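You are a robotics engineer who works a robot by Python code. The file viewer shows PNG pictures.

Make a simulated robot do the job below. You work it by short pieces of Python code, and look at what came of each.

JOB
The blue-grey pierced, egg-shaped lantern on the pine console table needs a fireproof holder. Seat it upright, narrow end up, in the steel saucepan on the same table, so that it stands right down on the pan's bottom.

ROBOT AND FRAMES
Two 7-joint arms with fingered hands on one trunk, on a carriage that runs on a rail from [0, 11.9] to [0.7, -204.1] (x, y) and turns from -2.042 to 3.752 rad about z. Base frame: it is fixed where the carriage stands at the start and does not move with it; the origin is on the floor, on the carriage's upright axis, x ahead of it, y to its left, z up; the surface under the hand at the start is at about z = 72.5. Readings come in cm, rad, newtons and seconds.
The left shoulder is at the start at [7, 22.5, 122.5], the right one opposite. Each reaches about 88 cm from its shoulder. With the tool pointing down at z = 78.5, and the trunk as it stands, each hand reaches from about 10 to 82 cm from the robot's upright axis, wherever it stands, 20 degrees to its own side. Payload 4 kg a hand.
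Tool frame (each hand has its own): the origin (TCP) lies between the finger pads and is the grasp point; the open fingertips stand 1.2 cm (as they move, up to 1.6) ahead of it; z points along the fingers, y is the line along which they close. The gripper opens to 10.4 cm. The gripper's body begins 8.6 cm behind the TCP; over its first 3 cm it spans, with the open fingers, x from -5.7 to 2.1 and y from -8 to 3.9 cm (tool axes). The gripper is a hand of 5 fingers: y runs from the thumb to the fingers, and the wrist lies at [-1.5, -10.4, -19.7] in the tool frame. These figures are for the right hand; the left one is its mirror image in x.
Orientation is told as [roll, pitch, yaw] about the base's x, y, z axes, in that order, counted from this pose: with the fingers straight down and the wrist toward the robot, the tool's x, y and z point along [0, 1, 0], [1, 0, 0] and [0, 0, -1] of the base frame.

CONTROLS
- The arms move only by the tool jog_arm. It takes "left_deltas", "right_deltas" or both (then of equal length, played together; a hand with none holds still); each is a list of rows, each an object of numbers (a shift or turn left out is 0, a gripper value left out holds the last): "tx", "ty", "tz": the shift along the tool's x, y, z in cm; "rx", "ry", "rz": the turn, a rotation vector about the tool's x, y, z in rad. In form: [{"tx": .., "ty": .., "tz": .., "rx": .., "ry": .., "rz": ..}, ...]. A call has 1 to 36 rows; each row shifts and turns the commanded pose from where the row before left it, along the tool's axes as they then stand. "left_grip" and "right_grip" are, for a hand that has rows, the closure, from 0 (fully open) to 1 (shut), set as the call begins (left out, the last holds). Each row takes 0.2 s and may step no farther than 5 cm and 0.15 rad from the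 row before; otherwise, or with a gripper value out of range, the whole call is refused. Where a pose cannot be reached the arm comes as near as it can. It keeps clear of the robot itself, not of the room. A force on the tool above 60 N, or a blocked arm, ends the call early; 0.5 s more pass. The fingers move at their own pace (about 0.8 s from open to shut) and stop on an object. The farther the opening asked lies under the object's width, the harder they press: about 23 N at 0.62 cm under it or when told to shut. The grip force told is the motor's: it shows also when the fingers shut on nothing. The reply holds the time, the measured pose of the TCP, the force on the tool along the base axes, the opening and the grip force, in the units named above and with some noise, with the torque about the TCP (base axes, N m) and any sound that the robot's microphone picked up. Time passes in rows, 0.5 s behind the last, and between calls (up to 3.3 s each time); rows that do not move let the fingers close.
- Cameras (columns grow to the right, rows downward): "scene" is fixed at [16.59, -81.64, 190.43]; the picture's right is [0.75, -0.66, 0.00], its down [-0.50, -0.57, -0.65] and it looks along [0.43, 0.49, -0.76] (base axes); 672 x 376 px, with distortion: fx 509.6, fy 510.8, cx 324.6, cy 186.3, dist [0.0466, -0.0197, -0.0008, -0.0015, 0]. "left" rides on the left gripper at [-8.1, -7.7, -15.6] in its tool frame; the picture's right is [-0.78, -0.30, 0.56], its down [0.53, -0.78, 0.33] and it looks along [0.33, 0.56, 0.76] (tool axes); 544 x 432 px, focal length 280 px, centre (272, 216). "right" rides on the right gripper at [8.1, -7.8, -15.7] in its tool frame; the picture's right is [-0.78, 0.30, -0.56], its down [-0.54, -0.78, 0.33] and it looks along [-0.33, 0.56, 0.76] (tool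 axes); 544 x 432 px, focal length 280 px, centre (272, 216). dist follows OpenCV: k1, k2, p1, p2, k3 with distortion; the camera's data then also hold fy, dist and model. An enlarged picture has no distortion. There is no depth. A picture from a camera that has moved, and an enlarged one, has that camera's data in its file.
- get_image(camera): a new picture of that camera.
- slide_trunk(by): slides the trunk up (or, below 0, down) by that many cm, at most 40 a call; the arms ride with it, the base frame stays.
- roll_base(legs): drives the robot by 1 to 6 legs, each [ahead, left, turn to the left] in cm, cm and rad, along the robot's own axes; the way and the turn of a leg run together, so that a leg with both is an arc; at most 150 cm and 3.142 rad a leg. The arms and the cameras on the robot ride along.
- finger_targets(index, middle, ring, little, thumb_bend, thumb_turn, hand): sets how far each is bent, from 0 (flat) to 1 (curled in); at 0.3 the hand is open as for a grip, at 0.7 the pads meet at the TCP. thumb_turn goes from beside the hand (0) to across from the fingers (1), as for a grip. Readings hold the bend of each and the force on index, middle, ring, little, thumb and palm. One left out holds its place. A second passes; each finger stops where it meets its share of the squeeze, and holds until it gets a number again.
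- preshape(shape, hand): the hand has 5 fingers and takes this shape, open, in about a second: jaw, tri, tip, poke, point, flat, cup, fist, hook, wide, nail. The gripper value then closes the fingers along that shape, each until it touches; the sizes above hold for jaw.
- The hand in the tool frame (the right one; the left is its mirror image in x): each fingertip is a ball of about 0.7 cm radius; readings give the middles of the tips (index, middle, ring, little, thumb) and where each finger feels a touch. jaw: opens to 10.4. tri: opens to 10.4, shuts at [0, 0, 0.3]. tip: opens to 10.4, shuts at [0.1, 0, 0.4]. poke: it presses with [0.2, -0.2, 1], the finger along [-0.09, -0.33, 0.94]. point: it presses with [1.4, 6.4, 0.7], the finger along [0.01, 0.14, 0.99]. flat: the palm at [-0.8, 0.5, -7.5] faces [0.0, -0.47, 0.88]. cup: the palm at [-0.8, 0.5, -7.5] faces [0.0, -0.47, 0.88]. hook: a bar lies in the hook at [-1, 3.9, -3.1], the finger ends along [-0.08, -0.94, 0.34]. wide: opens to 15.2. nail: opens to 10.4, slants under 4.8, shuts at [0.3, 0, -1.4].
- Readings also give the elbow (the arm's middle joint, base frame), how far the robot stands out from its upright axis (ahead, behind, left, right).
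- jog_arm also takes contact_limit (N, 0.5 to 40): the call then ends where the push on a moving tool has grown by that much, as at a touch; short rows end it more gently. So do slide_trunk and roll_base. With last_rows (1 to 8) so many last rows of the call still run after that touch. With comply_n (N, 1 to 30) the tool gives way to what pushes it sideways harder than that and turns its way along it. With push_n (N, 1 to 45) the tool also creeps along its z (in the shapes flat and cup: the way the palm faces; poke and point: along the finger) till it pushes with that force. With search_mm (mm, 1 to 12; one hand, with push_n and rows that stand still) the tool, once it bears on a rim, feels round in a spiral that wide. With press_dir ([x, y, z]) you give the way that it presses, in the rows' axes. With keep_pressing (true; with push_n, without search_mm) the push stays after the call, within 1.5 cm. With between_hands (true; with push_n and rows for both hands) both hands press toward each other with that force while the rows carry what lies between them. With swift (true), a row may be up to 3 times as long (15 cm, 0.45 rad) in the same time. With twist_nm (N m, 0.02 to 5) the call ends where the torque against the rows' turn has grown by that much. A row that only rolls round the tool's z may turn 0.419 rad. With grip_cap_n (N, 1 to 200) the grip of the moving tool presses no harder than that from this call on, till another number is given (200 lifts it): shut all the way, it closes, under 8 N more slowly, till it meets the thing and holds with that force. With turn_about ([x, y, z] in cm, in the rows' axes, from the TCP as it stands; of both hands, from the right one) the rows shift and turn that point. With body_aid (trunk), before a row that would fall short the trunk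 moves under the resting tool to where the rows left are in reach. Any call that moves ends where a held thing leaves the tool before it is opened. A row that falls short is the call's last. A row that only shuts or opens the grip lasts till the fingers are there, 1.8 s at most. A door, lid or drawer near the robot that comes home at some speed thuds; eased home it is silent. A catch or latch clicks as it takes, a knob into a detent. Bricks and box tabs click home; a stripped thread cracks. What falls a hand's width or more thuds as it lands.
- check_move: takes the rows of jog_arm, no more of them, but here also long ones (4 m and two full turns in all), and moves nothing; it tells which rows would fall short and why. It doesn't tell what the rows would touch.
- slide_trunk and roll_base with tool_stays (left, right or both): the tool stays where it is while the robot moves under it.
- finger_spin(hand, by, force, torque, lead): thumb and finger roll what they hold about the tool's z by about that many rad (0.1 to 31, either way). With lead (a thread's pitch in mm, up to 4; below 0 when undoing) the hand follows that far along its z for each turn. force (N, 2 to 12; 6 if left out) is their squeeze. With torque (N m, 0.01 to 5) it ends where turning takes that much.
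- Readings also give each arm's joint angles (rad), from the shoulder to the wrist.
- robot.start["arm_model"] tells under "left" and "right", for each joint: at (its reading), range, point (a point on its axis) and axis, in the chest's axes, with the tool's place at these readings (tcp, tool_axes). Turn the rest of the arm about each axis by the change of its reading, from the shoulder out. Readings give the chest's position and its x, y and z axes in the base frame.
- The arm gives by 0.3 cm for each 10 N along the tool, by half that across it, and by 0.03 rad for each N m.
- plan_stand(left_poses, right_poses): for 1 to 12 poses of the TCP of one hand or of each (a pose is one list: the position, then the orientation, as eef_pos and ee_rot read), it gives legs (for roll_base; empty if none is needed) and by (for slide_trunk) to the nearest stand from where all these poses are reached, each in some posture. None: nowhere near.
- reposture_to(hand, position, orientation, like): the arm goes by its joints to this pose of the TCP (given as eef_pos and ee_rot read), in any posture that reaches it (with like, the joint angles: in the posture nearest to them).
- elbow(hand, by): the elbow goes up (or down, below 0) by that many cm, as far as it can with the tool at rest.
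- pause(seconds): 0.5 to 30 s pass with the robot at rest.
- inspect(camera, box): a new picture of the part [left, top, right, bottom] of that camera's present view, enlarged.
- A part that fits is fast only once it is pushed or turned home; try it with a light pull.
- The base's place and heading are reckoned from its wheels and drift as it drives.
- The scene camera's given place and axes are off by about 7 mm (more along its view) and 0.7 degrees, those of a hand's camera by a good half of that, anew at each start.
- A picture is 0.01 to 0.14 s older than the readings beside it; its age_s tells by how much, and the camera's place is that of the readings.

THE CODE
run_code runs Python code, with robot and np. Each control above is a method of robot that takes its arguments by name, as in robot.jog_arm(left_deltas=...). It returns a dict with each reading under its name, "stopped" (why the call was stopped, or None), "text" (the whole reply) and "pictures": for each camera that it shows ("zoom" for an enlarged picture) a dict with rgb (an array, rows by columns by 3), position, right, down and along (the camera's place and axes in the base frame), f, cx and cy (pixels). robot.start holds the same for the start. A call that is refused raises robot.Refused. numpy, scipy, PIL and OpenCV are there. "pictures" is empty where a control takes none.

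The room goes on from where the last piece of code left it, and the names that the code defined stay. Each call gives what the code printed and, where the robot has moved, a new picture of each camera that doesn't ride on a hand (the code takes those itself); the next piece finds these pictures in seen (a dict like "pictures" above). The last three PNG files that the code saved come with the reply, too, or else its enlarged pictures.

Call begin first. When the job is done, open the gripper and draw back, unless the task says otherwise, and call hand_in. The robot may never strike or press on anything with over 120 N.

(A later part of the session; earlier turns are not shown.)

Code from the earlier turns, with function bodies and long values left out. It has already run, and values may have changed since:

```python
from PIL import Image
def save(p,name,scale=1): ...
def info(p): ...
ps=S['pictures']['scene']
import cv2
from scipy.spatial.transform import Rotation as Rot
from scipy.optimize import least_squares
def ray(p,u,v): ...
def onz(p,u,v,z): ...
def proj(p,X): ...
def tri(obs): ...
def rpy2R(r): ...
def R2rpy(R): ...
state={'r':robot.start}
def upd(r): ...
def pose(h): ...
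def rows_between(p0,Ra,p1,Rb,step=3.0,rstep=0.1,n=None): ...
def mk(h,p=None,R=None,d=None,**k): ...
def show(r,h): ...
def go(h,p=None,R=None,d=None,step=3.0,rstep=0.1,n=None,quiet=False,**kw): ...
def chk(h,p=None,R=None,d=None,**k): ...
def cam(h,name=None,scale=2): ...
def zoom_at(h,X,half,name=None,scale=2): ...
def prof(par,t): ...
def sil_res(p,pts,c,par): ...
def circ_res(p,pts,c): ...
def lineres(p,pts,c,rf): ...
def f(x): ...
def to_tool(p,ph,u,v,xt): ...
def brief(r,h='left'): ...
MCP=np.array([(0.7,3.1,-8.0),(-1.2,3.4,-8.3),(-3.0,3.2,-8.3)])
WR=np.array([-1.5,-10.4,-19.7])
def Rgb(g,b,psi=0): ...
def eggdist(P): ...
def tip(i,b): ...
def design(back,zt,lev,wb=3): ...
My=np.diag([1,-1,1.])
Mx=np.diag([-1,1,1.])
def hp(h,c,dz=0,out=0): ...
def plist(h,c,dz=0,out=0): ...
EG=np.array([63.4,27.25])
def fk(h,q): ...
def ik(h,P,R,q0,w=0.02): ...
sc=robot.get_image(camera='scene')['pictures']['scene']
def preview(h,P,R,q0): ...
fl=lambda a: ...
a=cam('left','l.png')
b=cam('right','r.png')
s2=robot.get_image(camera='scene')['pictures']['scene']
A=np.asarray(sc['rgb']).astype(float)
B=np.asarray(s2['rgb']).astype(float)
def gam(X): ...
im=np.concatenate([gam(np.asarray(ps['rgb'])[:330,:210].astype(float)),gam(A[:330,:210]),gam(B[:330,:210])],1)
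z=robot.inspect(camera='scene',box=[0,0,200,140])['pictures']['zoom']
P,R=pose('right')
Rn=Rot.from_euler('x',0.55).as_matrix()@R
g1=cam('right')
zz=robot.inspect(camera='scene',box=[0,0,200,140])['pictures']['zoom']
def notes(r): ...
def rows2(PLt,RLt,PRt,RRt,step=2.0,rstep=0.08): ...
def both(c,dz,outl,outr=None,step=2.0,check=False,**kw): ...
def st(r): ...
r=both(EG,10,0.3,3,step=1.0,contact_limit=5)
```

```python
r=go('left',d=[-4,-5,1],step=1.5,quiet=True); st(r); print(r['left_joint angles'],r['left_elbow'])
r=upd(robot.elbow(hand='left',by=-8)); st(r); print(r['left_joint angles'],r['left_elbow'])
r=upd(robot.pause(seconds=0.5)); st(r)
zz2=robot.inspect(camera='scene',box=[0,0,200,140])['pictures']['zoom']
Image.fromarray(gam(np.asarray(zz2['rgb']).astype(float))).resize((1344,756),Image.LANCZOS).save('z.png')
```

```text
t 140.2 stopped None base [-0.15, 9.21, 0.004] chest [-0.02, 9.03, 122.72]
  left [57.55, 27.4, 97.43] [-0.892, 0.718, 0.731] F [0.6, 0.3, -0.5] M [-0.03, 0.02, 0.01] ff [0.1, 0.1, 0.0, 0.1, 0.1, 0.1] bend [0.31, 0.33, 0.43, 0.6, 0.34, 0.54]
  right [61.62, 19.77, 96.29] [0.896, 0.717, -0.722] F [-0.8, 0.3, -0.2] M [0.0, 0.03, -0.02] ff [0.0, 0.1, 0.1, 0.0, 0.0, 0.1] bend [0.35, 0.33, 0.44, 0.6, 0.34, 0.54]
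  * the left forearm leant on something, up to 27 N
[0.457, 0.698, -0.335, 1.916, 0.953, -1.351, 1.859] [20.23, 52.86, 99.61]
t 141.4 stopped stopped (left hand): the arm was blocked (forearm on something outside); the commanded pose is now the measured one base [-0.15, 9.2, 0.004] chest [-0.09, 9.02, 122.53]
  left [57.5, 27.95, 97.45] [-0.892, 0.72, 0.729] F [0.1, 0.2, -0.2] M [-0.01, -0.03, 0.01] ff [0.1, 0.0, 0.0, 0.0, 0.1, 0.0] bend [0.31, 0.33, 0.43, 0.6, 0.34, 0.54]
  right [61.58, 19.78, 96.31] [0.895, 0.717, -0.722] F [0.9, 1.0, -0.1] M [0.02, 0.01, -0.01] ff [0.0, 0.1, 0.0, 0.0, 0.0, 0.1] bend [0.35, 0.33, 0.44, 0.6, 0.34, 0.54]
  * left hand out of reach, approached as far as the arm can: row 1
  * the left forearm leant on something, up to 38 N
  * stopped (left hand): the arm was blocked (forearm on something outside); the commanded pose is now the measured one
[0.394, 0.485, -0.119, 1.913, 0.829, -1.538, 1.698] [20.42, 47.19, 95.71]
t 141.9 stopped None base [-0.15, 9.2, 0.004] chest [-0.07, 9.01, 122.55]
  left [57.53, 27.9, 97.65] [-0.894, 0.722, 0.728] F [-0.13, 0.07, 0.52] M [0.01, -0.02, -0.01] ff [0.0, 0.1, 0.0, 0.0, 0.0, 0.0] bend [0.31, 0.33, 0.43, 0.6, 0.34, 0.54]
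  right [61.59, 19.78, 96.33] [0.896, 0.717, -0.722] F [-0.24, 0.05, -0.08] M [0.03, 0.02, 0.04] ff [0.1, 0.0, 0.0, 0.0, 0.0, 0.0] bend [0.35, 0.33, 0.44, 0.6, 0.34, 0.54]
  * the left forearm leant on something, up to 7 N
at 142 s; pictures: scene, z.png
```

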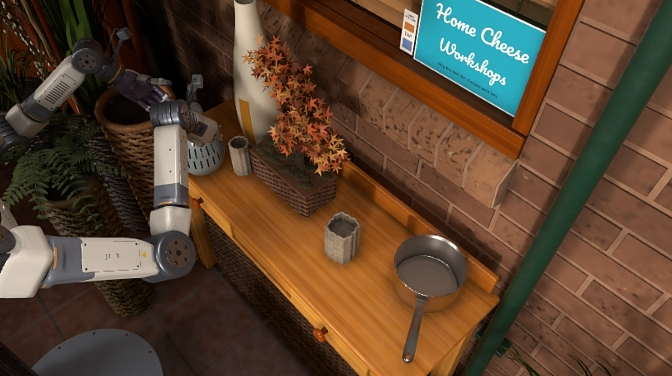

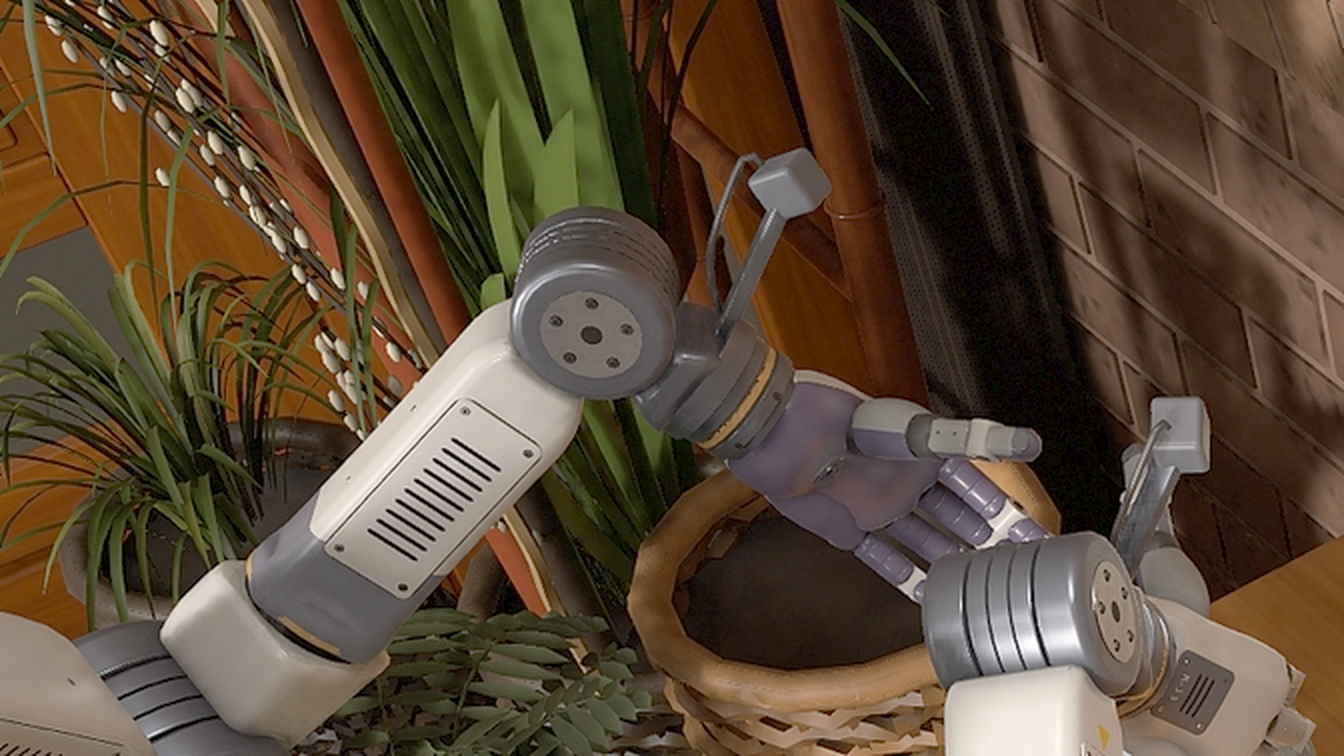

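```python
r=upd(robot.slide_trunk(by=8)); st(r)
r=upd(robot.pause(seconds=0.5)); st(r); print(r['left_joint angles'],r['left_elbow'],r['right_elbow'])
s3=robot.get_image(camera='scene')['pictures']['scene']
im=np.concatenate([gam(np.asarray(s2['rgb'])[:330,:210].astype(float)),gam(np.asarray(s3['rgb'])[:330,:210].astype(float))],1)
Image.fromarray(im).resize((im.shape[1]*3,im.shape[0]*3),Image.LANCZOS).save('a.png')
```

```text
t 143.3 stopped the arm was blocked (left hand on something outside, ahead, 1.20 m up); the commanded pose is now the measured one base [-0.15, 9.23, 0.004] chest [0.19, 9.01, 127.52]
  left [57.27, 27.12, 101.8] [-0.874, 0.733, 0.731] F [0.3, 0.2, -0.4] M [-0.03, 0.03, 0.02] ff [0.1, 0.0, 0.0, 0.0, 0.0, 0.1] bend [0.31, 0.33, 0.43, 0.6, 0.34, 0.54]
  right [61.85, 19.72, 101.66] [0.896, 0.719, -0.721] F [-0.4, -0.2, -0.1] M [0.03, 0.01, 0.0] ff [0.0, 0.0, 0.0, 0.0, 0.0, 0.0] bend [0.35, 0.33, 0.44, 0.6, 0.34, 0.54]
  * the left wrist leant on something, up to 65 N
  * hardest press of base, trunk or arm so far: 62 N
  * stopped: the arm was blocked (left hand on something outside, ahead, 1.20 m up); the commanded pose is now the measured one
t 143.8 stopped None base [-0.15, 9.21, 0.004] chest [0.09, 8.74, 127.4]
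  left [57.29, 27.15, 101.8] [-0.874, 0.731, 0.735] F [0.25, 0.03, 0.13] M [0.01, -0.01, -0.02] ff [0.0, 0.1, 0.0, 0.1, 0.0, 0.1] bend [0.31, 0.33, 0.43, 0.6, 0.34, 0.54]
  right [61.78, 19.74, 101.51] [0.894, 0.721, -0.724] F [0.34, -0.11, 0.28] M [0.02, 0.0, -0.03] ff [0.0, 0.0, 0.0, 0.0, 0.0, 0.1] bend [0.35, 0.33, 0.44, 0.6, 0.34, 0.54]
  * the left wrist leant on something, up to 11 N
  * hardest press of base, trunk or arm so far: 62 N
[0.393, 0.475, -0.134, 1.913, 0.82, -1.545, 1.705] [20.2, 47.1, 99.96] [32.18, -15.23, 104.85]
at 144 s; hardest press of base, trunk or arm so far: 62 N; pictures: scene, a.png
```

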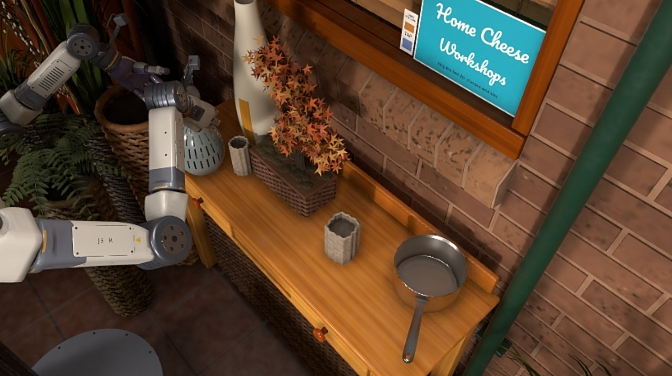

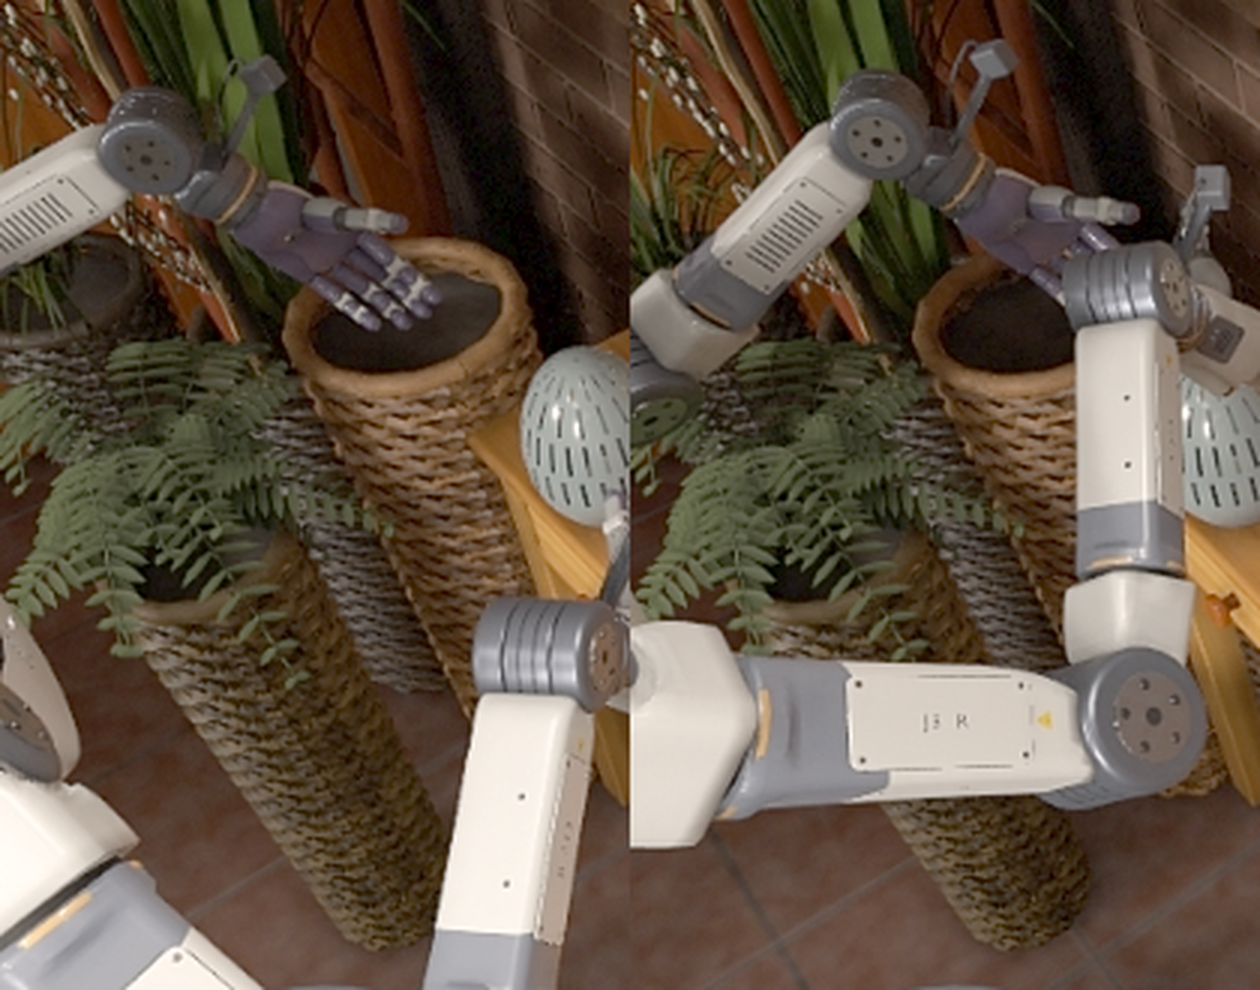

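```python
r=upd(robot.slide_trunk(by=-1.5)); st(r)
r=upd(robot.pause(seconds=0.5)); st(r)
```

```text
t 144.8 stopped None base [-0.15, 9.21, 0.004] chest [-0.04, 9.05, 125.63]
  left [57.16, 27.35, 100.36] [-0.879, 0.728, 0.732] F [0.0, -0.1, -0.5] M [-0.02, 0.0, 0.02] ff [0.0, 0.0, 0.1, 0.1, 0.1, 0.1] bend [0.31, 0.33, 0.43, 0.6, 0.34, 0.54]
  right [61.61, 19.88, 100.23] [0.896, 0.719, -0.723] F [-0.1, 0.2, -1.1] M [0.0, -0.03, -0.01] ff [0.0, 0.0, 0.0, 0.0, 0.0, 0.1] bend [0.35, 0.33, 0.44, 0.6, 0.34, 0.54]
  * the left wrist leant on something, up to 10 N
  * hardest press of base, trunk or arm so far: 62 N
t 145.3 stopped None base [-0.15, 9.21, 0.004] chest [-0.01, 9.04, 125.64]
  left [57.42, 27.26, 100.48] [-0.879, 0.728, 0.732] F [-0.03, 0.12, 0.24] M [0.0, -0.04, -0.05] ff [0.1, 0.1, 0.0, 0.1, 0.1, 0.0] bend [0.31, 0.33, 0.43, 0.6, 0.34, 0.54]
  right [61.62, 19.89, 100.19] [0.896, 0.719, -0.723] F [0.38, -0.14, -0.27] M [-0.03, 0.0, -0.02] ff [0.0, 0.0, 0.0, 0.1, 0.0, 0.0] bend [0.35, 0.33, 0.44, 0.6, 0.34, 0.54]
  * hardest press of base, trunk or arm so far: 62 N
at 145 s; hardest press of base, trunk or arm so far: 62 N; pictures: scene
```

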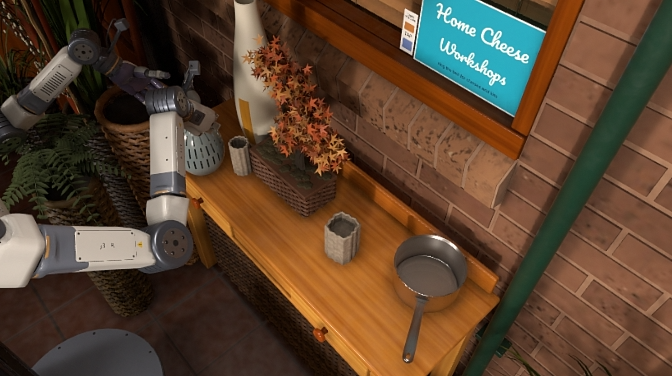

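```python
r=go('right',p=[52,-2,102],step=2,quiet=True); st(r)
Rv=np.array([[0,0,1],[0.8,0.6,0],[-0.6,0.8,0]]).T
chk('right',p=[47,-4,104],R=Rv)
r=go('right',p=[47,-4,104],R=Rv,step=2,quiet=True); st(r); print(r['right_joint angles'],r['right_elbow'])
def upright(p,name,f=330,W=1100,H=900,look=None,g=0.6):
    al=np.array(p['along']) if look is None else np.array(look,float)-np.array(p['position']); al=al/np.linalg.norm(al)
    ri=np.cross(al,[0,0,1]); ri/=np.linalg.norm(ri); dn=np.cross(al,ri)
    q=dict(position=np.array(p['position']),along=al,right=ri,down=dn,f=f,cx=W/2,cy=H/2)
    u,v=np.meshgrid(np.arange(W),np.arange(H))
    D=al+((u-W/2)/f)[...,None]*ri+((v-H/2)/f)[...,None]*dn
    z=D@np.array(p['along']); z=np.where(z>0.05,z,np.nan)
    mx=np.nan_to_num(p['cx']+p['f']*(D@np.array(p['right']))/z,nan=-9); my=np.nan_to_num(p['cy']+p['f']*(D@np.array(p['down']))/z,nan=-9)
    im=cv2.remap(np.asarray(p['rgb']).astype(np.uint8),mx.astype(np.float32),my.astype(np.float32),cv2.INTER_CUBIC)
    im=(255*(im/255.)**g).astype(np.uint8); q['rgb']=im
    if name: Image.fromarray(im).save(name)
    return q
v1=cam('right'); u1=upright(v1,'a.png',f=700,look=[42,45,115])
```

```text
t 148.9 stopped None base [-0.15, 9.21, 0.004] chest [0.0, 9.04, 125.61]
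  left [57.43, 27.26, 100.5] [-0.879, 0.728, 0.732] F [-0.1, -0.8, -0.5] M [-0.01, -0.01, 0.04] ff [0.1, 0.0, 0.1, 0.1, 0.0, 0.0] bend [0.31, 0.33, 0.43, 0.6, 0.34, 0.54]
  right [51.84, -2.5, 102.26] [0.897, 0.717, -0.721] F [0.6, -0.3, 0.3] M [0.0, 0.03, -0.02] ff [0.0, 0.0, 0.0, 0.0, 0.0, 0.0] bend [0.35, 0.33, 0.44, 0.6, 0.34, 0.54]
  * hardest press of base, trunk or arm so far: 62 N
every row is in reach
right fingertips at the last pose, as now bent (base frame): [[51.0, -0.5, 104.5], [51.2, -0.4, 102.8], [50.4, -1.5, 101.2], [49.6, -3.6, 99.6], [43.2, -9.1, 110.4]]
t 152.3 stopped None base [-0.15, 9.21, 0.004] chest [-0.07, 9.02, 125.73]
  left [57.46, 27.28, 100.47] [-0.879, 0.728, 0.732] F [0.0, -0.5, 0.4] M [0.05, -0.01, 0.02] ff [0.0, 0.0, 0.1, 0.0, 0.0, 0.0] bend [0.31, 0.33, 0.43, 0.6, 0.34, 0.54]
  right [47.03, -4.08, 103.91] [1.57, -0.001, 0.644] F [0.2, 0.6, -0.5] M [-0.02, 0.04, 0.03] ff [0.0, 0.0, 0.0, 0.0, 0.0, 0.1] bend [0.35, 0.33, 0.44, 0.6, 0.34, 0.54]
  * hardest press of base, trunk or arm so far: 62 N
[0.351, 0.531, -0.229, 1.506, 2.122, -1.407, 0.175] [18.93, -30.48, 98.66]
at 152 s; hardest press of base, trunk or arm so far: 62 N; pictures: scene, a.png
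```

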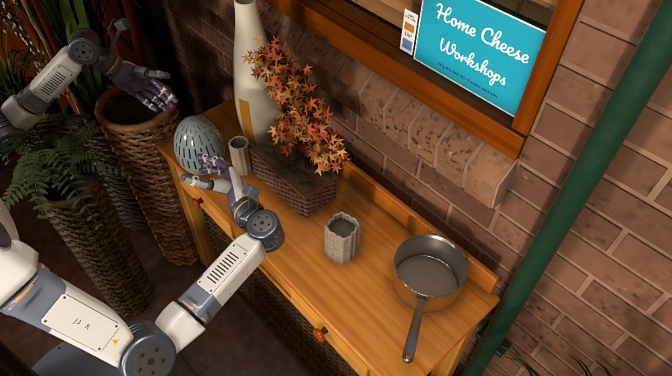

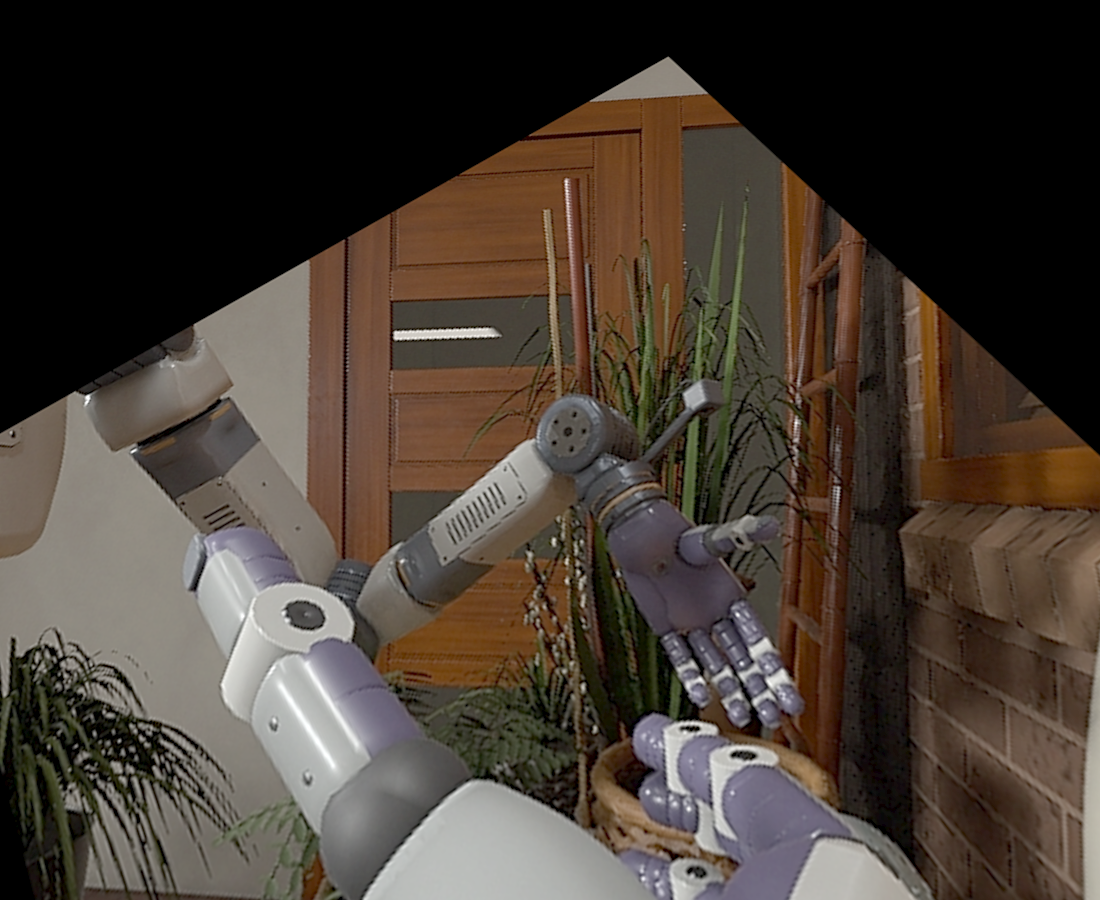

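```python
r=upd(robot.roll_base(legs=[[0,-9,0]],contact_limit=5)); st(r); print(r['left_elbow'])
v1=cam('right'); u1=upright(v1,None,f=900,look=[50,55,112])
zb=robot.inspect(camera='right',box=[30,60,300,275])['pictures']['zoom']; u1=upright(zb,'a.png',f=1100,look=[50,55,112])
print(info(u1))
```

```text
t 154.6 stopped None base [0.25, 0.43, 0.005] chest [0.05, -0.12, 125.69]
  left [57.36, 18.21, 100.37] [-0.88, 0.73, 0.73] F [0.5, -0.4, -0.5] M [-0.02, -0.02, 0.01] ff [0.0, 0.0, 0.1, 0.0, 0.0, 0.1] bend [0.31, 0.33, 0.43, 0.6, 0.34, 0.54]
  right [47.02, -13.19, 103.89] [1.569, 0.001, 0.641] F [-0.2, 0.7, -0.3] M [0.01, -0.02, -0.01] ff [0.0, 0.0, 0.0, 0.0, 0.0, 0.0] bend [0.35, 0.33, 0.44, 0.6, 0.34, 0.54]
  * the left forearm leant on something, up to 8 N
  * hardest press of base, trunk or arm so far: 62 N
[20.52, 37.82, 98.52]
{'position': array([ 50.11, -30.35, 112.14]), 'along': array([-0.,  1., -0.]), 'right': array([ 1.,  0., -0.]), 'down': array([ 0., -0., -1.]), 'f': 1100, 'cx': 550.0, 'cy': 450.0}
at 155 s; hardest press of base, trunk or arm so far: 62 N; pictures: scene, a.png
```

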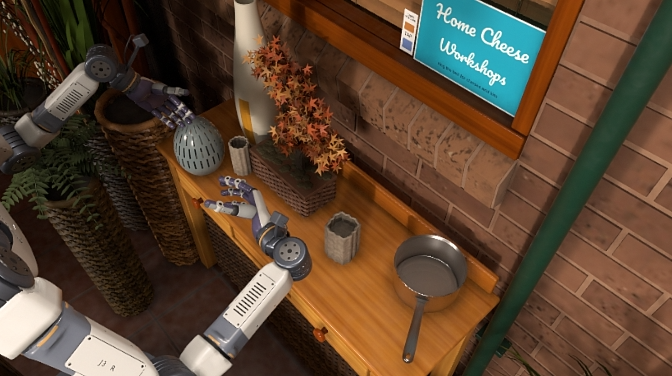

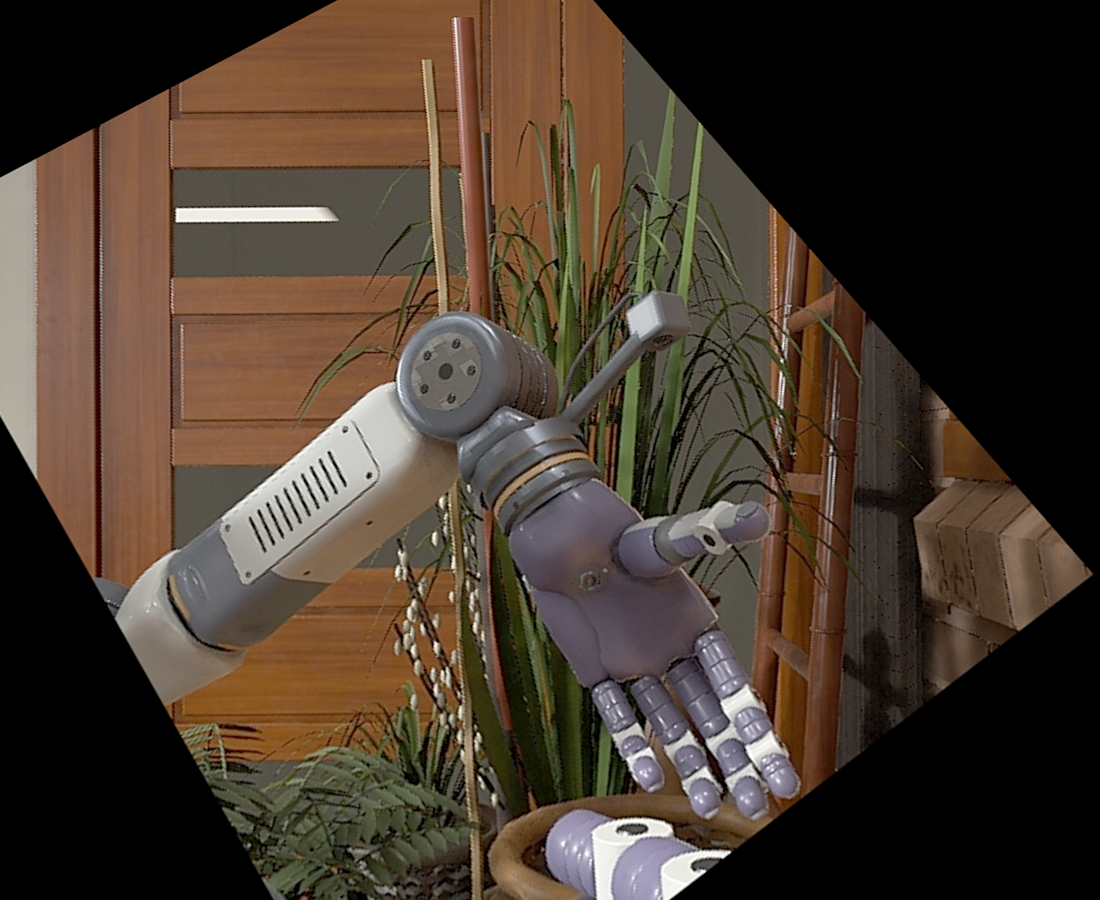

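```python
r=upd(robot.pause(seconds=0.5)); notes(r)
def line2(pA,ptsA,pB,ptsB):
    o,d1=ray(pA,*ptsA[0]); _,d2=ray(pA,*ptsA[1]); n=np.cross(d1,d2)
    for q in ptsB:
        ob,d=ray(pB,*q); print('   ',ob+d*((o-ob)@n)/(d@n))
print('beige'); line2(zz2,[(255/2,0),(400/2,310/2)],u1,[(428,60),(445,310),(455,500),(466,700)])
print('red'); line2(zz2,[(315/2,0),(460/2,320/2)],u1,[(463,18),(480,310),(488,560)])
# clear views: left arm further right
r=go('left',p=[54,8,103],step=1.5,quiet=True); st(r); print(r['left_elbow'])
r=go('right',p=[47,-16,104],step=2,quiet=True)
zz3=robot.inspect(camera='scene',box=[0,0,200,140])['pictures']['zoom']
Image.fromarray(gam(np.asarray(zz3['rgb']).astype(float))).resize((1344,756),Image.LANCZOS).save('z.png')
```

```text
* hardest press of base, trunk or arm so far: 62 N
beige
    [ 39.83  61.31 144.47]
    [ 40.68  67.17 124.39]
    [ 41.22  71.07 107.36]
    [41.87 75.73 87.85]
red
    [ 42.6   63.08 148.66]
    [ 43.64  69.28 124.66]
    [ 44.17  72.65 101.67]
t 157.1 stopped None base [0.25, 0.45, 0.005] chest [0.05, -0.11, 125.69]
  left [53.81, 8.02, 103.24] [-0.879, 0.732, 0.731] F [-0.8, -0.5, 0.3] M [-0.01, 0.02, 0.0] ff [0.0, 0.0, 0.0, 0.0, 0.0, 0.0] bend [0.31, 0.33, 0.43, 0.6, 0.34, 0.54]
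  right [47.02, -13.18, 103.89] [1.569, 0.001, 0.643] F [0.8, 0.4, -0.6] M [-0.03, -0.03, 0.01] ff [0.0, 0.0, 0.1, 0.0, 0.0, 0.1] bend [0.35, 0.33, 0.44, 0.6, 0.34, 0.54]
  * hardest press of base, trunk or arm so far: 62 N
[22.51, 32.59, 97.45]
at 158 s; hardest press of base, trunk or arm so far: 62 N; pictures: scene, z.png
```

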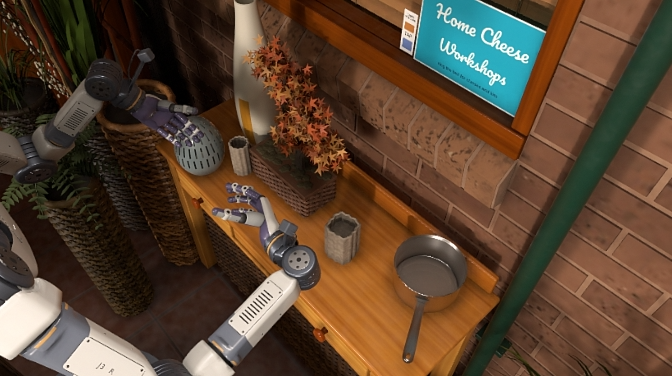

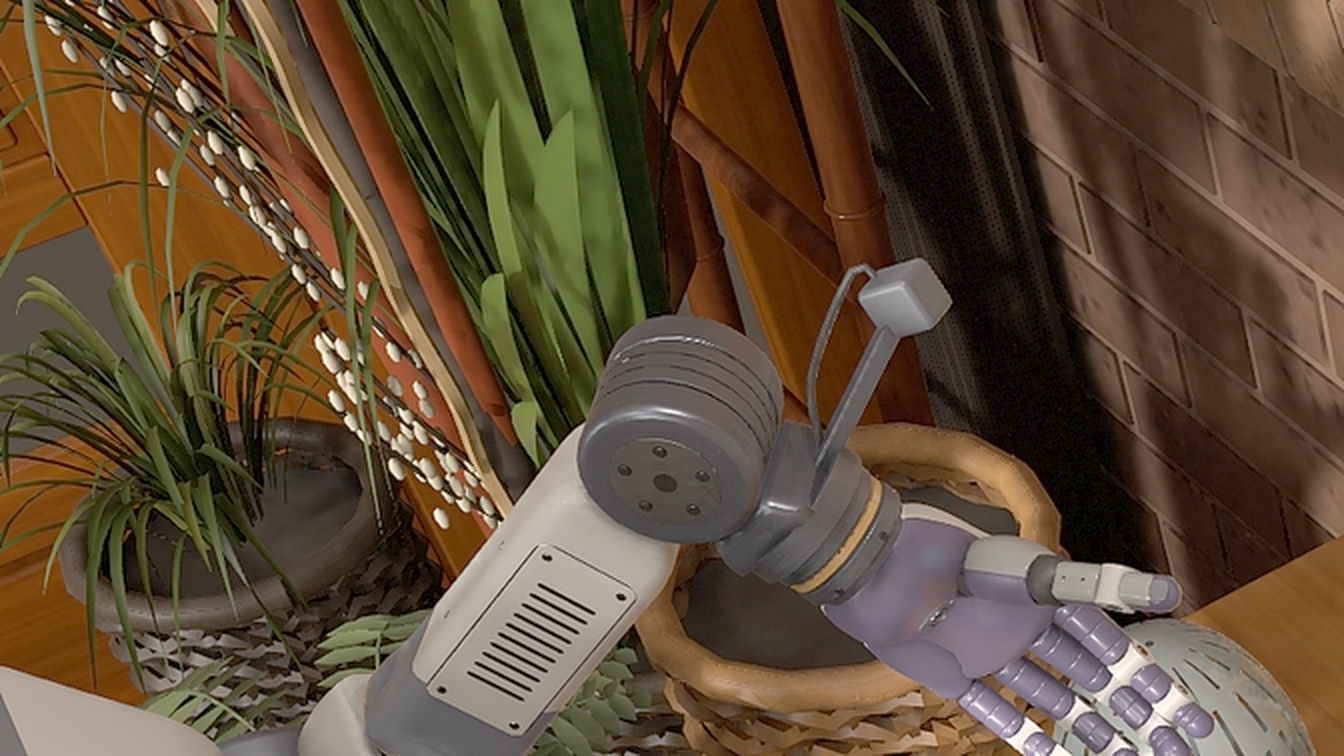

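```python
TH={0.0:(10.71,-4.64,-9.03),0.1:(10.63,-4.76,-8.75),0.36:(8.8,-5.24,-3.86),0.54:(6.47,-6.09,-1.77)}
def design2(back,lat,zt,wb=4,b0=0.36):
    def f(x):
        R=Rgb(*x[:3]); P=x[3:6]; T=[P+R@tip(i,x[6+i]) for i in range(3)]
        res=[8*(eggdist(t)-0.62) for t in T]
        res+= [3*np.mean([t[0] for t in T])]
        res+= [1.0*(t[2]-zt) for t in T]+[3*min(0,t[2]-zt) for t in T]
        w=P+R@WR; res+=[2*max(0,w[0]+back), 2*(w[1]+lat)]
        res+=[wb*(x[6+i]-b0) for i in range(3)]
        return res
    s=least_squares(f,[0.7,0.9,0,-3,-4,86,0.33,0.33,0.42]); x=s.x
    R=Rgb(*x[:3]); P=x[3:6]
    print('g,b,psi',np.degrees(x[:3]),'P',P,'bends',x[6:],'wrist',P+R@WR)
    for i in range(3):
        t=P+R@tip(i,x[6+i]); c=R@(tip(i,x[6+i])-MCP[i]); print('  ',t,round(eggdist(t),2),'lever',round(np.hypot(c[0],c[2]),1),'MCP',P+R@MCP[i])
    for nm,q in [('little.6',(-4.27,2.25,-1.2)),('littlePIP',(-4.5,4.8,-5.2)),('palm',(-0.8,0.5,-7.5)),('thumb.1',TH[0.1]),('thumb.36',TH[0.36]),('thumb.54',TH[0.54]),('cam',(8.1,-7.8,-15.7))]:
        t=P+R@np.array(q); print('  ',nm,t,round(eggdist(t),1))
    return x
x11=design2(14,11.5,82.1)
x13=design2(14,13,82.1)
```

```text
g,b,psi [54.81 55.42 20.56] P [-2.09 -3.98 85.49] bends [0.34 0.34 0.47] wrist [-13.98 -11.49 102.83]
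   [ 1.58 -7.03 83.04] 0.62 lever 7.5 MCP [ -1.57 -11.42  89.79]
   [ 0.35 -7.44 82.02] 0.61 lever 7.5 MCP [ -2.92 -12.37  88.78]
   [-1.94 -7.19 82.09] 0.62 lever 6.3 MCP [ -4.43 -12.76  87.85]
   little.6 [-4.33 -7.52 82.8 ] 2.0
   littlePIP [ -3.92 -12.06  84.15] 6.2
   palm [-4.15 -9.81 89.84] 6.5
   thumb.1 [ 1.25 -3.96 99.66] 10.0
   thumb.36 [ 0.69 -0.74 95.56] 5.4
   thumb.54 [-1.13  0.61 93.24] 3.1
   cam [ -4.11  -7.6  104.35] 16.0
g,b,psi [50.36 54.04 18.63] P [-2.16 -4.19 85.73] bends [0.34 0.34 0.46] wrist [-13.98 -12.99 102.5 ]
   [ 1.55 -7.02 83.09] 0.63 lever 7.1 MCP [ -1.55 -11.89  89.53]
   [ 0.37 -7.44 82.01] 0.61 lever 7.2 MCP [ -2.9  -12.79  88.45]
   [-1.93 -7.19 82.09] 0.63 lever 5.9 MCP [ -4.4  -13.14  87.49]
   little.6 [-4.35 -7.57 82.81] 2.0
   littlePIP [ -3.89 -12.18  83.85] 6.2
   palm [ -4.16 -10.32  89.68] 6.8
   thumb.1 [ 1.17 -5.09 99.89] 10.5
   thumb.36 [ 0.58 -1.61 96.01] 5.9
   thumb.54 [-1.25 -0.13 93.78] 3.6
   cam [ -4.16  -9.1  104.3 ] 16.5
at 158 s; hardest press of base, trunk or arm so far: 62 N; pictures: none, as the robot has not moved
```

```python
xs=x13.copy(); RR=Rgb(*xs[:3]); PR=xs[3:6].copy(); RL=My@RR@Mx; PL=My@PR
YAW=[np.radians(14)]
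def hp(h,c,dz=0,out=0,yaw=None):
    s=1 if h=='left' else -1
    Z=Rot.from_euler('z',YAW[0] if yaw is None else yaw).as_matrix()
    P=Z@((PL if h=='left' else PR)+np.array([0,s*out,0]))+np.array([c[0],c[1],dz])
    return P,Z@(RL if h=='left' else RR)
EG=np.array([63.25,27.4])
for h in ['left','right']:
    for k in range(2):
        r=upd(robot.finger_targets(hand=h,index=0.36 if h=='left' else 0.35,middle=0.34,ring=0.46,little=0.62,thumb_bend=0.25,thumb_turn=0.25))
    print(h,r[h+'_bend'],r[h+'_fingertips'])
print([tip(i,xs[6+i]) for i in range(3)])
for chz,chy in [(125.7,0),(127,4)]:
  for h in ['left','right']:
    P,R=hp(h,EG); ch=np.array([0,chy,chz])
    for q0 in [np.array(r[h+'_joint angles']),np.array([0.7,0.5,-0.7,1.6,0.5,-1.2,2.0])]:
        q,e=ik(h,P-ch,R,q0); pts=fk(h,q)[2]+ch; print(h,q,round(e,2),'elbow',pts[3],'wrist',pts[5])
P,R=hp('right',(54,2),14,8); chk('right',p=P,R=R)
P,R=hp('left',(55,6),14,2); chk('left',p=P,R=R)
```

```text
left [0.36, 0.34, 0.46, 0.6, 0.29, 0.24] [[-0.53, 5.09, 0.37], [1.14, 5.42, 0.44], [2.78, 3.85, 0.09], [4.15, 2.06, -1.25], [-9.61, -4.81, -4.91]]
right [0.35, 0.33, 0.46, 0.61, 0.28, 0.24] [[0.59, 5.25, 0.42], [-1.21, 5.5, 0.43], [-2.66, 3.84, -0.05], [-4.12, 2.09, -1.2], [9.61, -4.85, -5.06]]
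[array([0.56, 5.31, 0.36]), array([-1.09,  5.42,  0.46]), array([-2.74,  3.85,  0.08])]
left [ 0.21  0.56 -0.14  1.64  0.59 -1.14  1.63] 0.0 elbow [15.02 40.42 97.87] wrist [ 46.51  36.61 102.54]
left [ 0.35  0.86 -0.55  1.64  0.73 -0.93  1.94] 0.0 elbow [ 16.5   47.68 104.83] wrist [ 46.51  36.61 102.54]
right [ 0.74 -0.31 -0.77  0.87  0.22 -0.99  1.79] 0.0 elbow [ 29.61 -10.73 103.12] wrist [ 52.79  11.42 102.54]
right [ 0.82 -0.25 -0.97  0.87  0.37 -0.96  1.92] 0.0 elbow [ 31.56 -12.54 104.31] wrist [ 52.79  11.41 102.54]
left [ 0.22  0.51 -0.21  1.66  0.5  -1.13  1.71] 0.0 elbow [15.34 42.85 98.31] wrist [ 46.51  36.61 102.54]
left [ 0.36  0.79 -0.59  1.66  0.62 -0.96  2.02] 0.0 elbow [ 17.32  49.75 104.35] wrist [ 46.51  36.61 102.54]
right [ 0.66 -0.24 -0.69  0.99  0.2  -1.02  1.71] 0.0 elbow [ 28.15  -9.09 102.02] wrist [ 52.79  11.42 102.54]
right [ 0.77 -0.14 -0.96  0.99  0.39 -0.97  1.89] 0.0 elbow [ 31.11 -12.17 103.8 ] wrist [ 52.79  11.42 102.54]
every row is in reach
right fingertips at the last pose, as now bent (base frame): [[59.1, -12.2, 97.1], [58.1, -13.0, 96.0], [55.8, -13.3, 96.1], [53.5, -14.0, 97.0], [57.7, -7.9, 111.0]]
every row is in reach
left fingertips at the last pose, as now bent (base frame): [[54.3, 14.9, 97.2], [53.1, 15.2, 96.0], [50.9, 14.4, 96.0], [48.6, 14.1, 97.0], [55.2, 10.6, 110.9]]
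at 163 s; hardest press of base, trunk or arm so far: 62 N; pictures: scene
```

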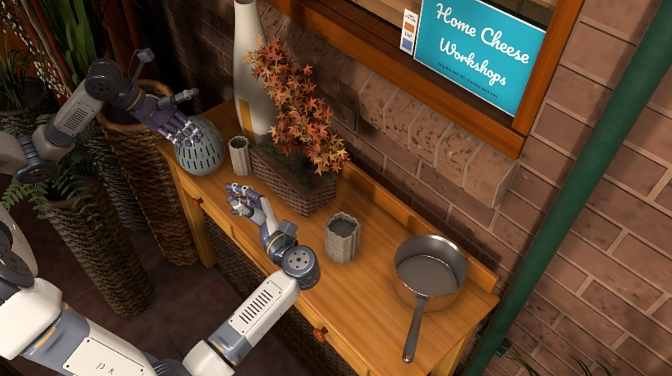

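```python
P,R=hp('left',(53,8),9,2); r=go('left',p=P,R=R,step=1.5,quiet=True); st(r)
P,R=hp('right',(52,4),9,8); r=go('right',p=P,R=R,step=1.5,quiet=True); st(r)
r=upd(robot.slide_trunk(by=4,contact_limit=5)); notes(r)
r=upd(robot.roll_base(legs=[[0,4,0]],contact_limit=5)); st(r)
print(r['left_joint angles'],r['left_elbow'],r['right_joint angles'],r['right_elbow'])
a3=cam('left','l.png'); b3=cam('right','r.png')
```

```text
t 164.7 stopped None base [0.25, 0.45, 0.005] chest [0.03, 0.01, 125.74]
  left [49.45, 13.56, 94.63] [-0.76, 0.542, 1.033] F [0.1, 0.2, 0.0] M [-0.03, -0.02, 0.0] ff [0.1, 0.0, 0.0, 0.1, 0.1, 0.1] bend [0.36, 0.34, 0.46, 0.6, 0.29, 0.24]
  right [46.91, -15.84, 104.06] [1.569, 0.001, 0.643] F [0.6, 0.4, -0.9] M [0.01, 0.05, 0.03] ff [0.0, 0.1, 0.0, 0.0, 0.0, 0.1] bend [0.35, 0.33, 0.46, 0.61, 0.29, 0.24]
  * hardest press of base, trunk or arm so far: 62 N
t 168.0 stopped None base [0.25, 0.46, 0.005] chest [0.05, 0.03, 125.74]
  left [49.48, 13.56, 94.62] [-0.756, 0.539, 1.036] F [-0.4, -1.2, 1.0] M [0.02, -0.01, 0.0] ff [0.1, 0.0, 0.0, 0.0, 0.1, 0.0] bend [0.36, 0.34, 0.46, 0.6, 0.34, 0.24]
  right [52.94, -8.49, 94.7] [0.756, 0.541, -0.552] F [0.2, 0.3, -0.2] M [0.02, 0.01, 0.01] ff [0.0, 0.0, 0.1, 0.0, 0.1, 0.0] bend [0.35, 0.33, 0.46, 0.61, 0.34, 0.24]
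  * hardest press of base, trunk or arm so far: 62 N
  * hardest press of base, trunk or arm so far: 62 N
t 172.8 stopped None base [-0.02, 4.03, 0.002] chest [0.01, 3.89, 129.6]
  left [49.39, 17.49, 98.72] [-0.754, 0.539, 1.036] F [-0.1, 0.3, 0.7] M [-0.01, 0.02, 0.0] ff [0.0, 0.0, 0.0, 0.0, 0.0, 0.0] bend [0.36, 0.34, 0.46, 0.6, 0.34, 0.24]
  right [52.81, -4.59, 98.81] [0.756, 0.54, -0.55] F [-0.7, 0.3, 0.6] M [-0.01, -0.02, 0.01] ff [0.0, 0.0, 0.0, 0.0, 0.1, 0.0] bend [0.35, 0.33, 0.46, 0.61, 0.34, 0.24]
  * hardest press of base, trunk or arm so far: 62 N
[0.168, 0.433, -0.396, 2.246, 0.255, -1.6, 2.075] [14.21, 40.02, 99.3] [0.482, 0.604, -0.63, 1.995, 0.717, -1.326, 1.794] [21.64, -36.54, 104.88]
at 173 s; hardest press of base, trunk or arm so far: 62 N; pictures: scene, l.png, r.png
```

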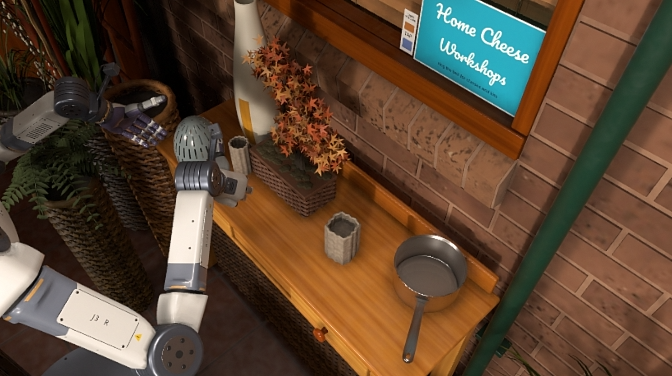

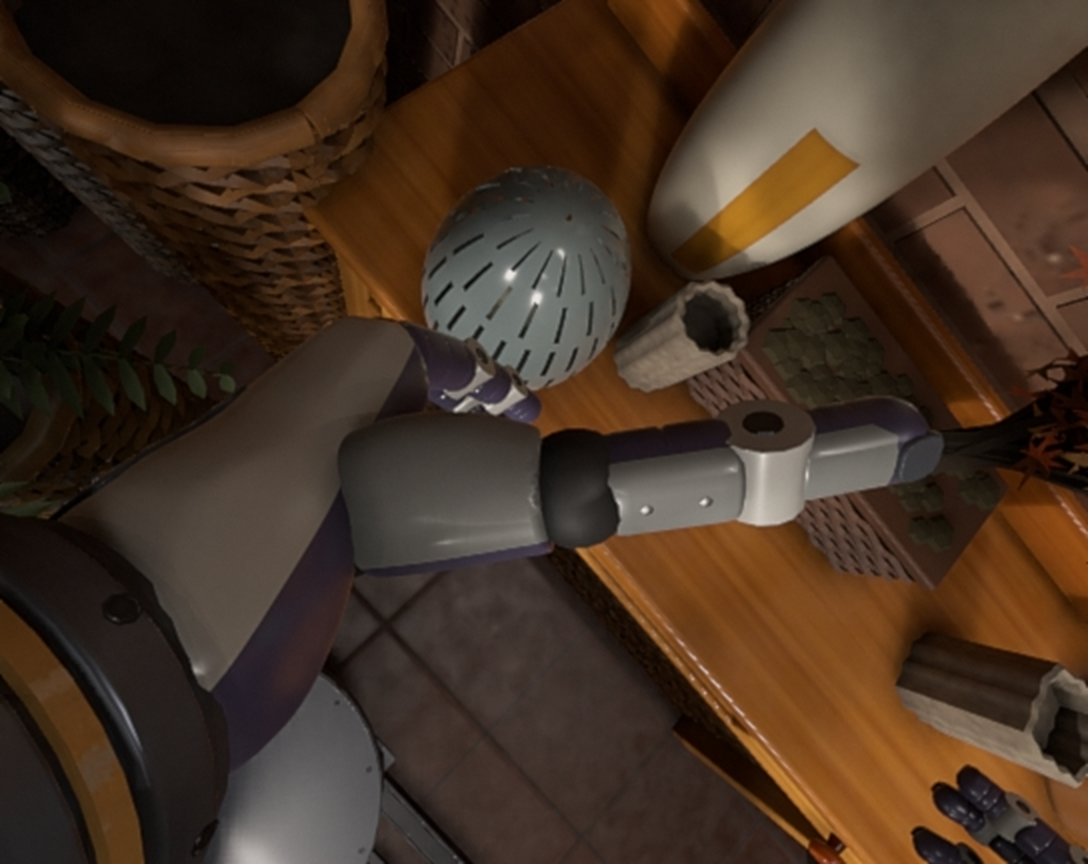

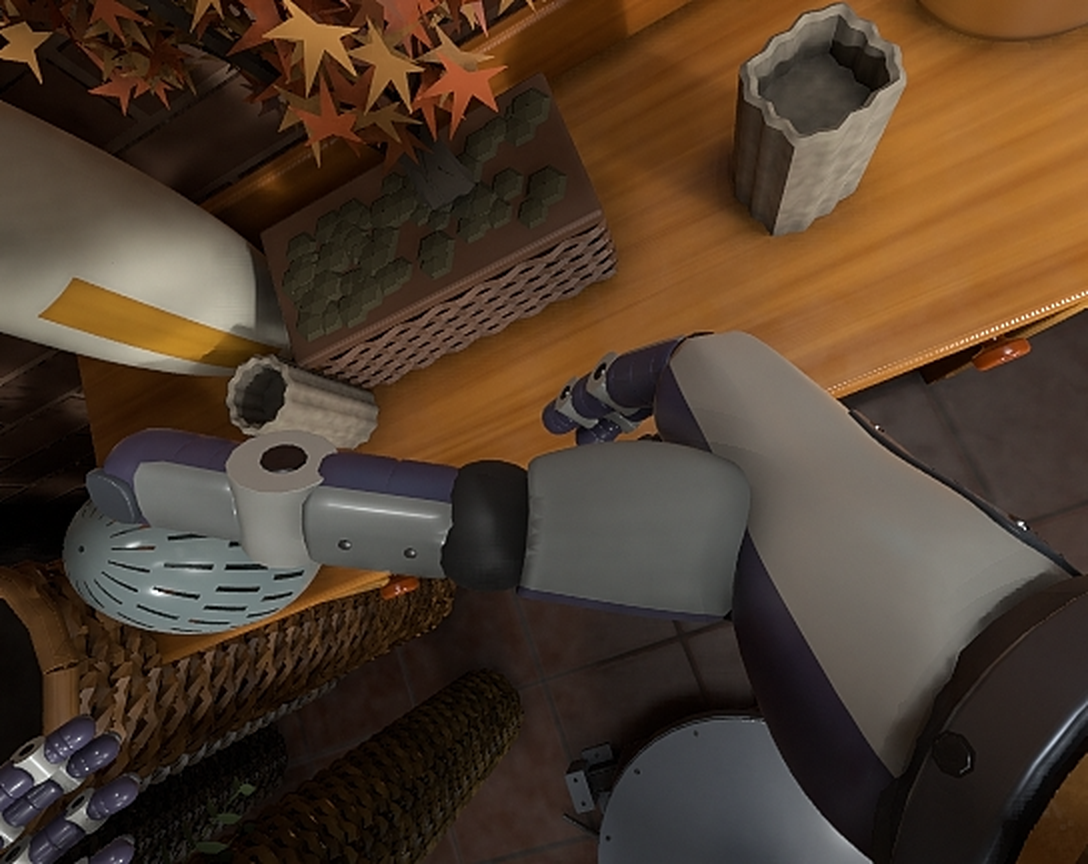

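```python
print('egg top',tri([(a3,569/2,216/2),(b3,81/2,549/2)]), 'vase',tri([(a3,712/2,320/2),(b3,257/2,397/2)]))
def notes(r):
    for ln in r['text'].split('\n'):
        if not ln.startswith(('left_','right_','time_s','trunk travel','robot x','stands','chest','left joints','right joints','stops so','hardest')): print('  *',ln)
def creep(h,P,R,step=1.2,**kw):
    rows=mk(h,P,R,step=step)
    for i,row in enumerate(rows):
        half={k:v/2 for k,v in row.items()}
        r=upd(robot.jog_arm(**{h+'_deltas':[half,half]},contact_limit=4))
        if 'leant' in r['text'] or r['stopped']:
            print('abort at',i); st(r); print(r[h+'_elbow'])
            r=upd(robot.jog_arm(**{h+'_deltas':[{k:-v for k,v in row.items()}]})); st(r); return False
    print(h,r[h+'_eef_pos'],'elbow',r[h+'_elbow'],r[h+'_joint angles']); return True
ok=creep('left',*hp('left',(57,24),8,1.2))
if ok: ok=creep('left',*hp('left',EG,4,1.2))
st(state['r'])
```

```text
egg top (array([62.87, 27.26, 89.99]), [array([-0.9,  1.2]), array([-1. , -0.8])]) vase (array([70.51, 17.01, 83.55]), [array([-0.6,  0.7]), array([-0.6, -0.6])])
left [53.78, 28.83, 93.68] elbow [11.18, 45.84, 101.55] [0.086, 0.6, -0.183, 2.002, 0.494, -1.292, 1.876]
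left [59.89, 32.01, 89.65] elbow [15.08, 44.68, 102.11] [0.218, 0.576, -0.223, 1.695, 0.543, -1.14, 1.752]
t 189.1 stopped None base [-0.02, 4.05, 0.002] chest [0.09, 4.05, 129.57]
  left [59.89, 32.01, 89.65] [-0.757, 0.541, 1.044] F [-0.3, 0.8, -0.4] M [-0.02, 0.02, -0.01] ff [0.0, 0.0, 0.1, 0.0, 0.1, 0.0] bend [0.36, 0.34, 0.46, 0.6, 0.34, 0.24]
  right [53.03, -4.33, 98.79] [0.758, 0.541, -0.549] F [0.0, 0.0, 0.0] M [0.0, -0.01, -0.02] ff [0.0, 0.0, 0.0, 0.0, 0.0, 0.0] bend [0.35, 0.33, 0.46, 0.61, 0.34, 0.24]
at 189 s; hardest press of base, trunk or arm so far: 62 N; pictures: scene
```

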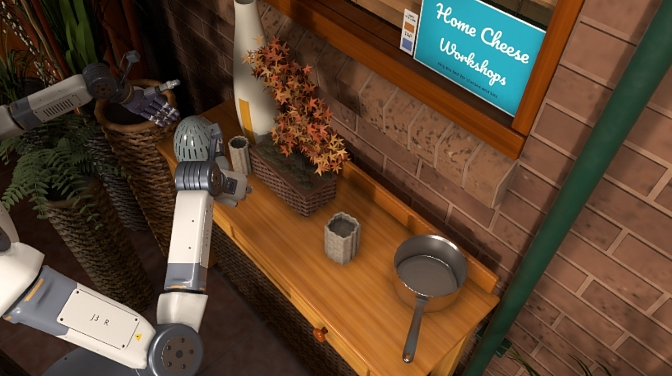

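```python
EG=np.array([63.15,27.35])
P,R=hp('right',EG,0,1.2); chk('right',p=P,R=R)
P,R=hp('right',(58,22),9,3); r=go('right',p=P,R=R,step=1.5,quiet=True); notes(r)
ok=creep('right',*hp('right',EG,4.5,1.0),step=1.5)
if ok: ok=creep('left',*hp('left',EG,0,1.2))
if ok: ok=creep('right',*hp('right',EG,0,1.0),step=1.0)
st(state['r'])
a4=cam('left','l.png'); b4=cam('right','r.png')
z=robot.inspect(camera='scene',box=[130,70,290,200])['pictures']['zoom']; save(z,'z.png',2)
```

```text
every row is in reach
right fingertips at the last pose, as now bent (base frame): [[66.6, 19.7, 83.1], [65.5, 19.0, 82.1], [63.3, 18.6, 82.2], [61.0, 17.9, 83.0], [65.1, 24.0, 97.0]]
right [62.33, 21.54, 90.2] elbow [32.5, -14.49, 107.55] [0.833, -0.061, -1.061, 1.077, 0.497, -0.997, 1.953]
left [59.71, 32.28, 85.78] elbow [14.53, 43.64, 101.38] [0.194, 0.546, -0.237, 1.604, 0.529, -1.038, 1.707]
right [62.21, 21.85, 85.78] elbow [34.89, -14.6, 110.58] [0.963, -0.052, -1.415, 0.939, 0.672, -0.791, 2.145]
t 208.1 stopped None base [-0.02, 4.05, 0.002] chest [-0.05, 4.1, 129.53]
  left [59.73, 32.29, 85.77] [-0.756, 0.542, 1.037] F [0.2, 0.0, -0.5] M [-0.02, 0.01, -0.03] ff [0.1, 0.0, 0.0, 0.0, 0.1, 0.0] bend [0.36, 0.34, 0.46, 0.6, 0.34, 0.24]
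  right [62.21, 21.85, 85.78] [0.749, 0.542, -0.556] F [-0.1, 0.1, 0.3] M [0.01, 0.02, 0.01] ff [0.0, 0.0, 0.0, 0.1, 0.0, 0.0] bend [0.35, 0.33, 0.46, 0.61, 0.34, 0.24]
at 208 s; hardest press of base, trunk or arm so far: 62 N; pictures: scene, l.png, r.png, z.png
```

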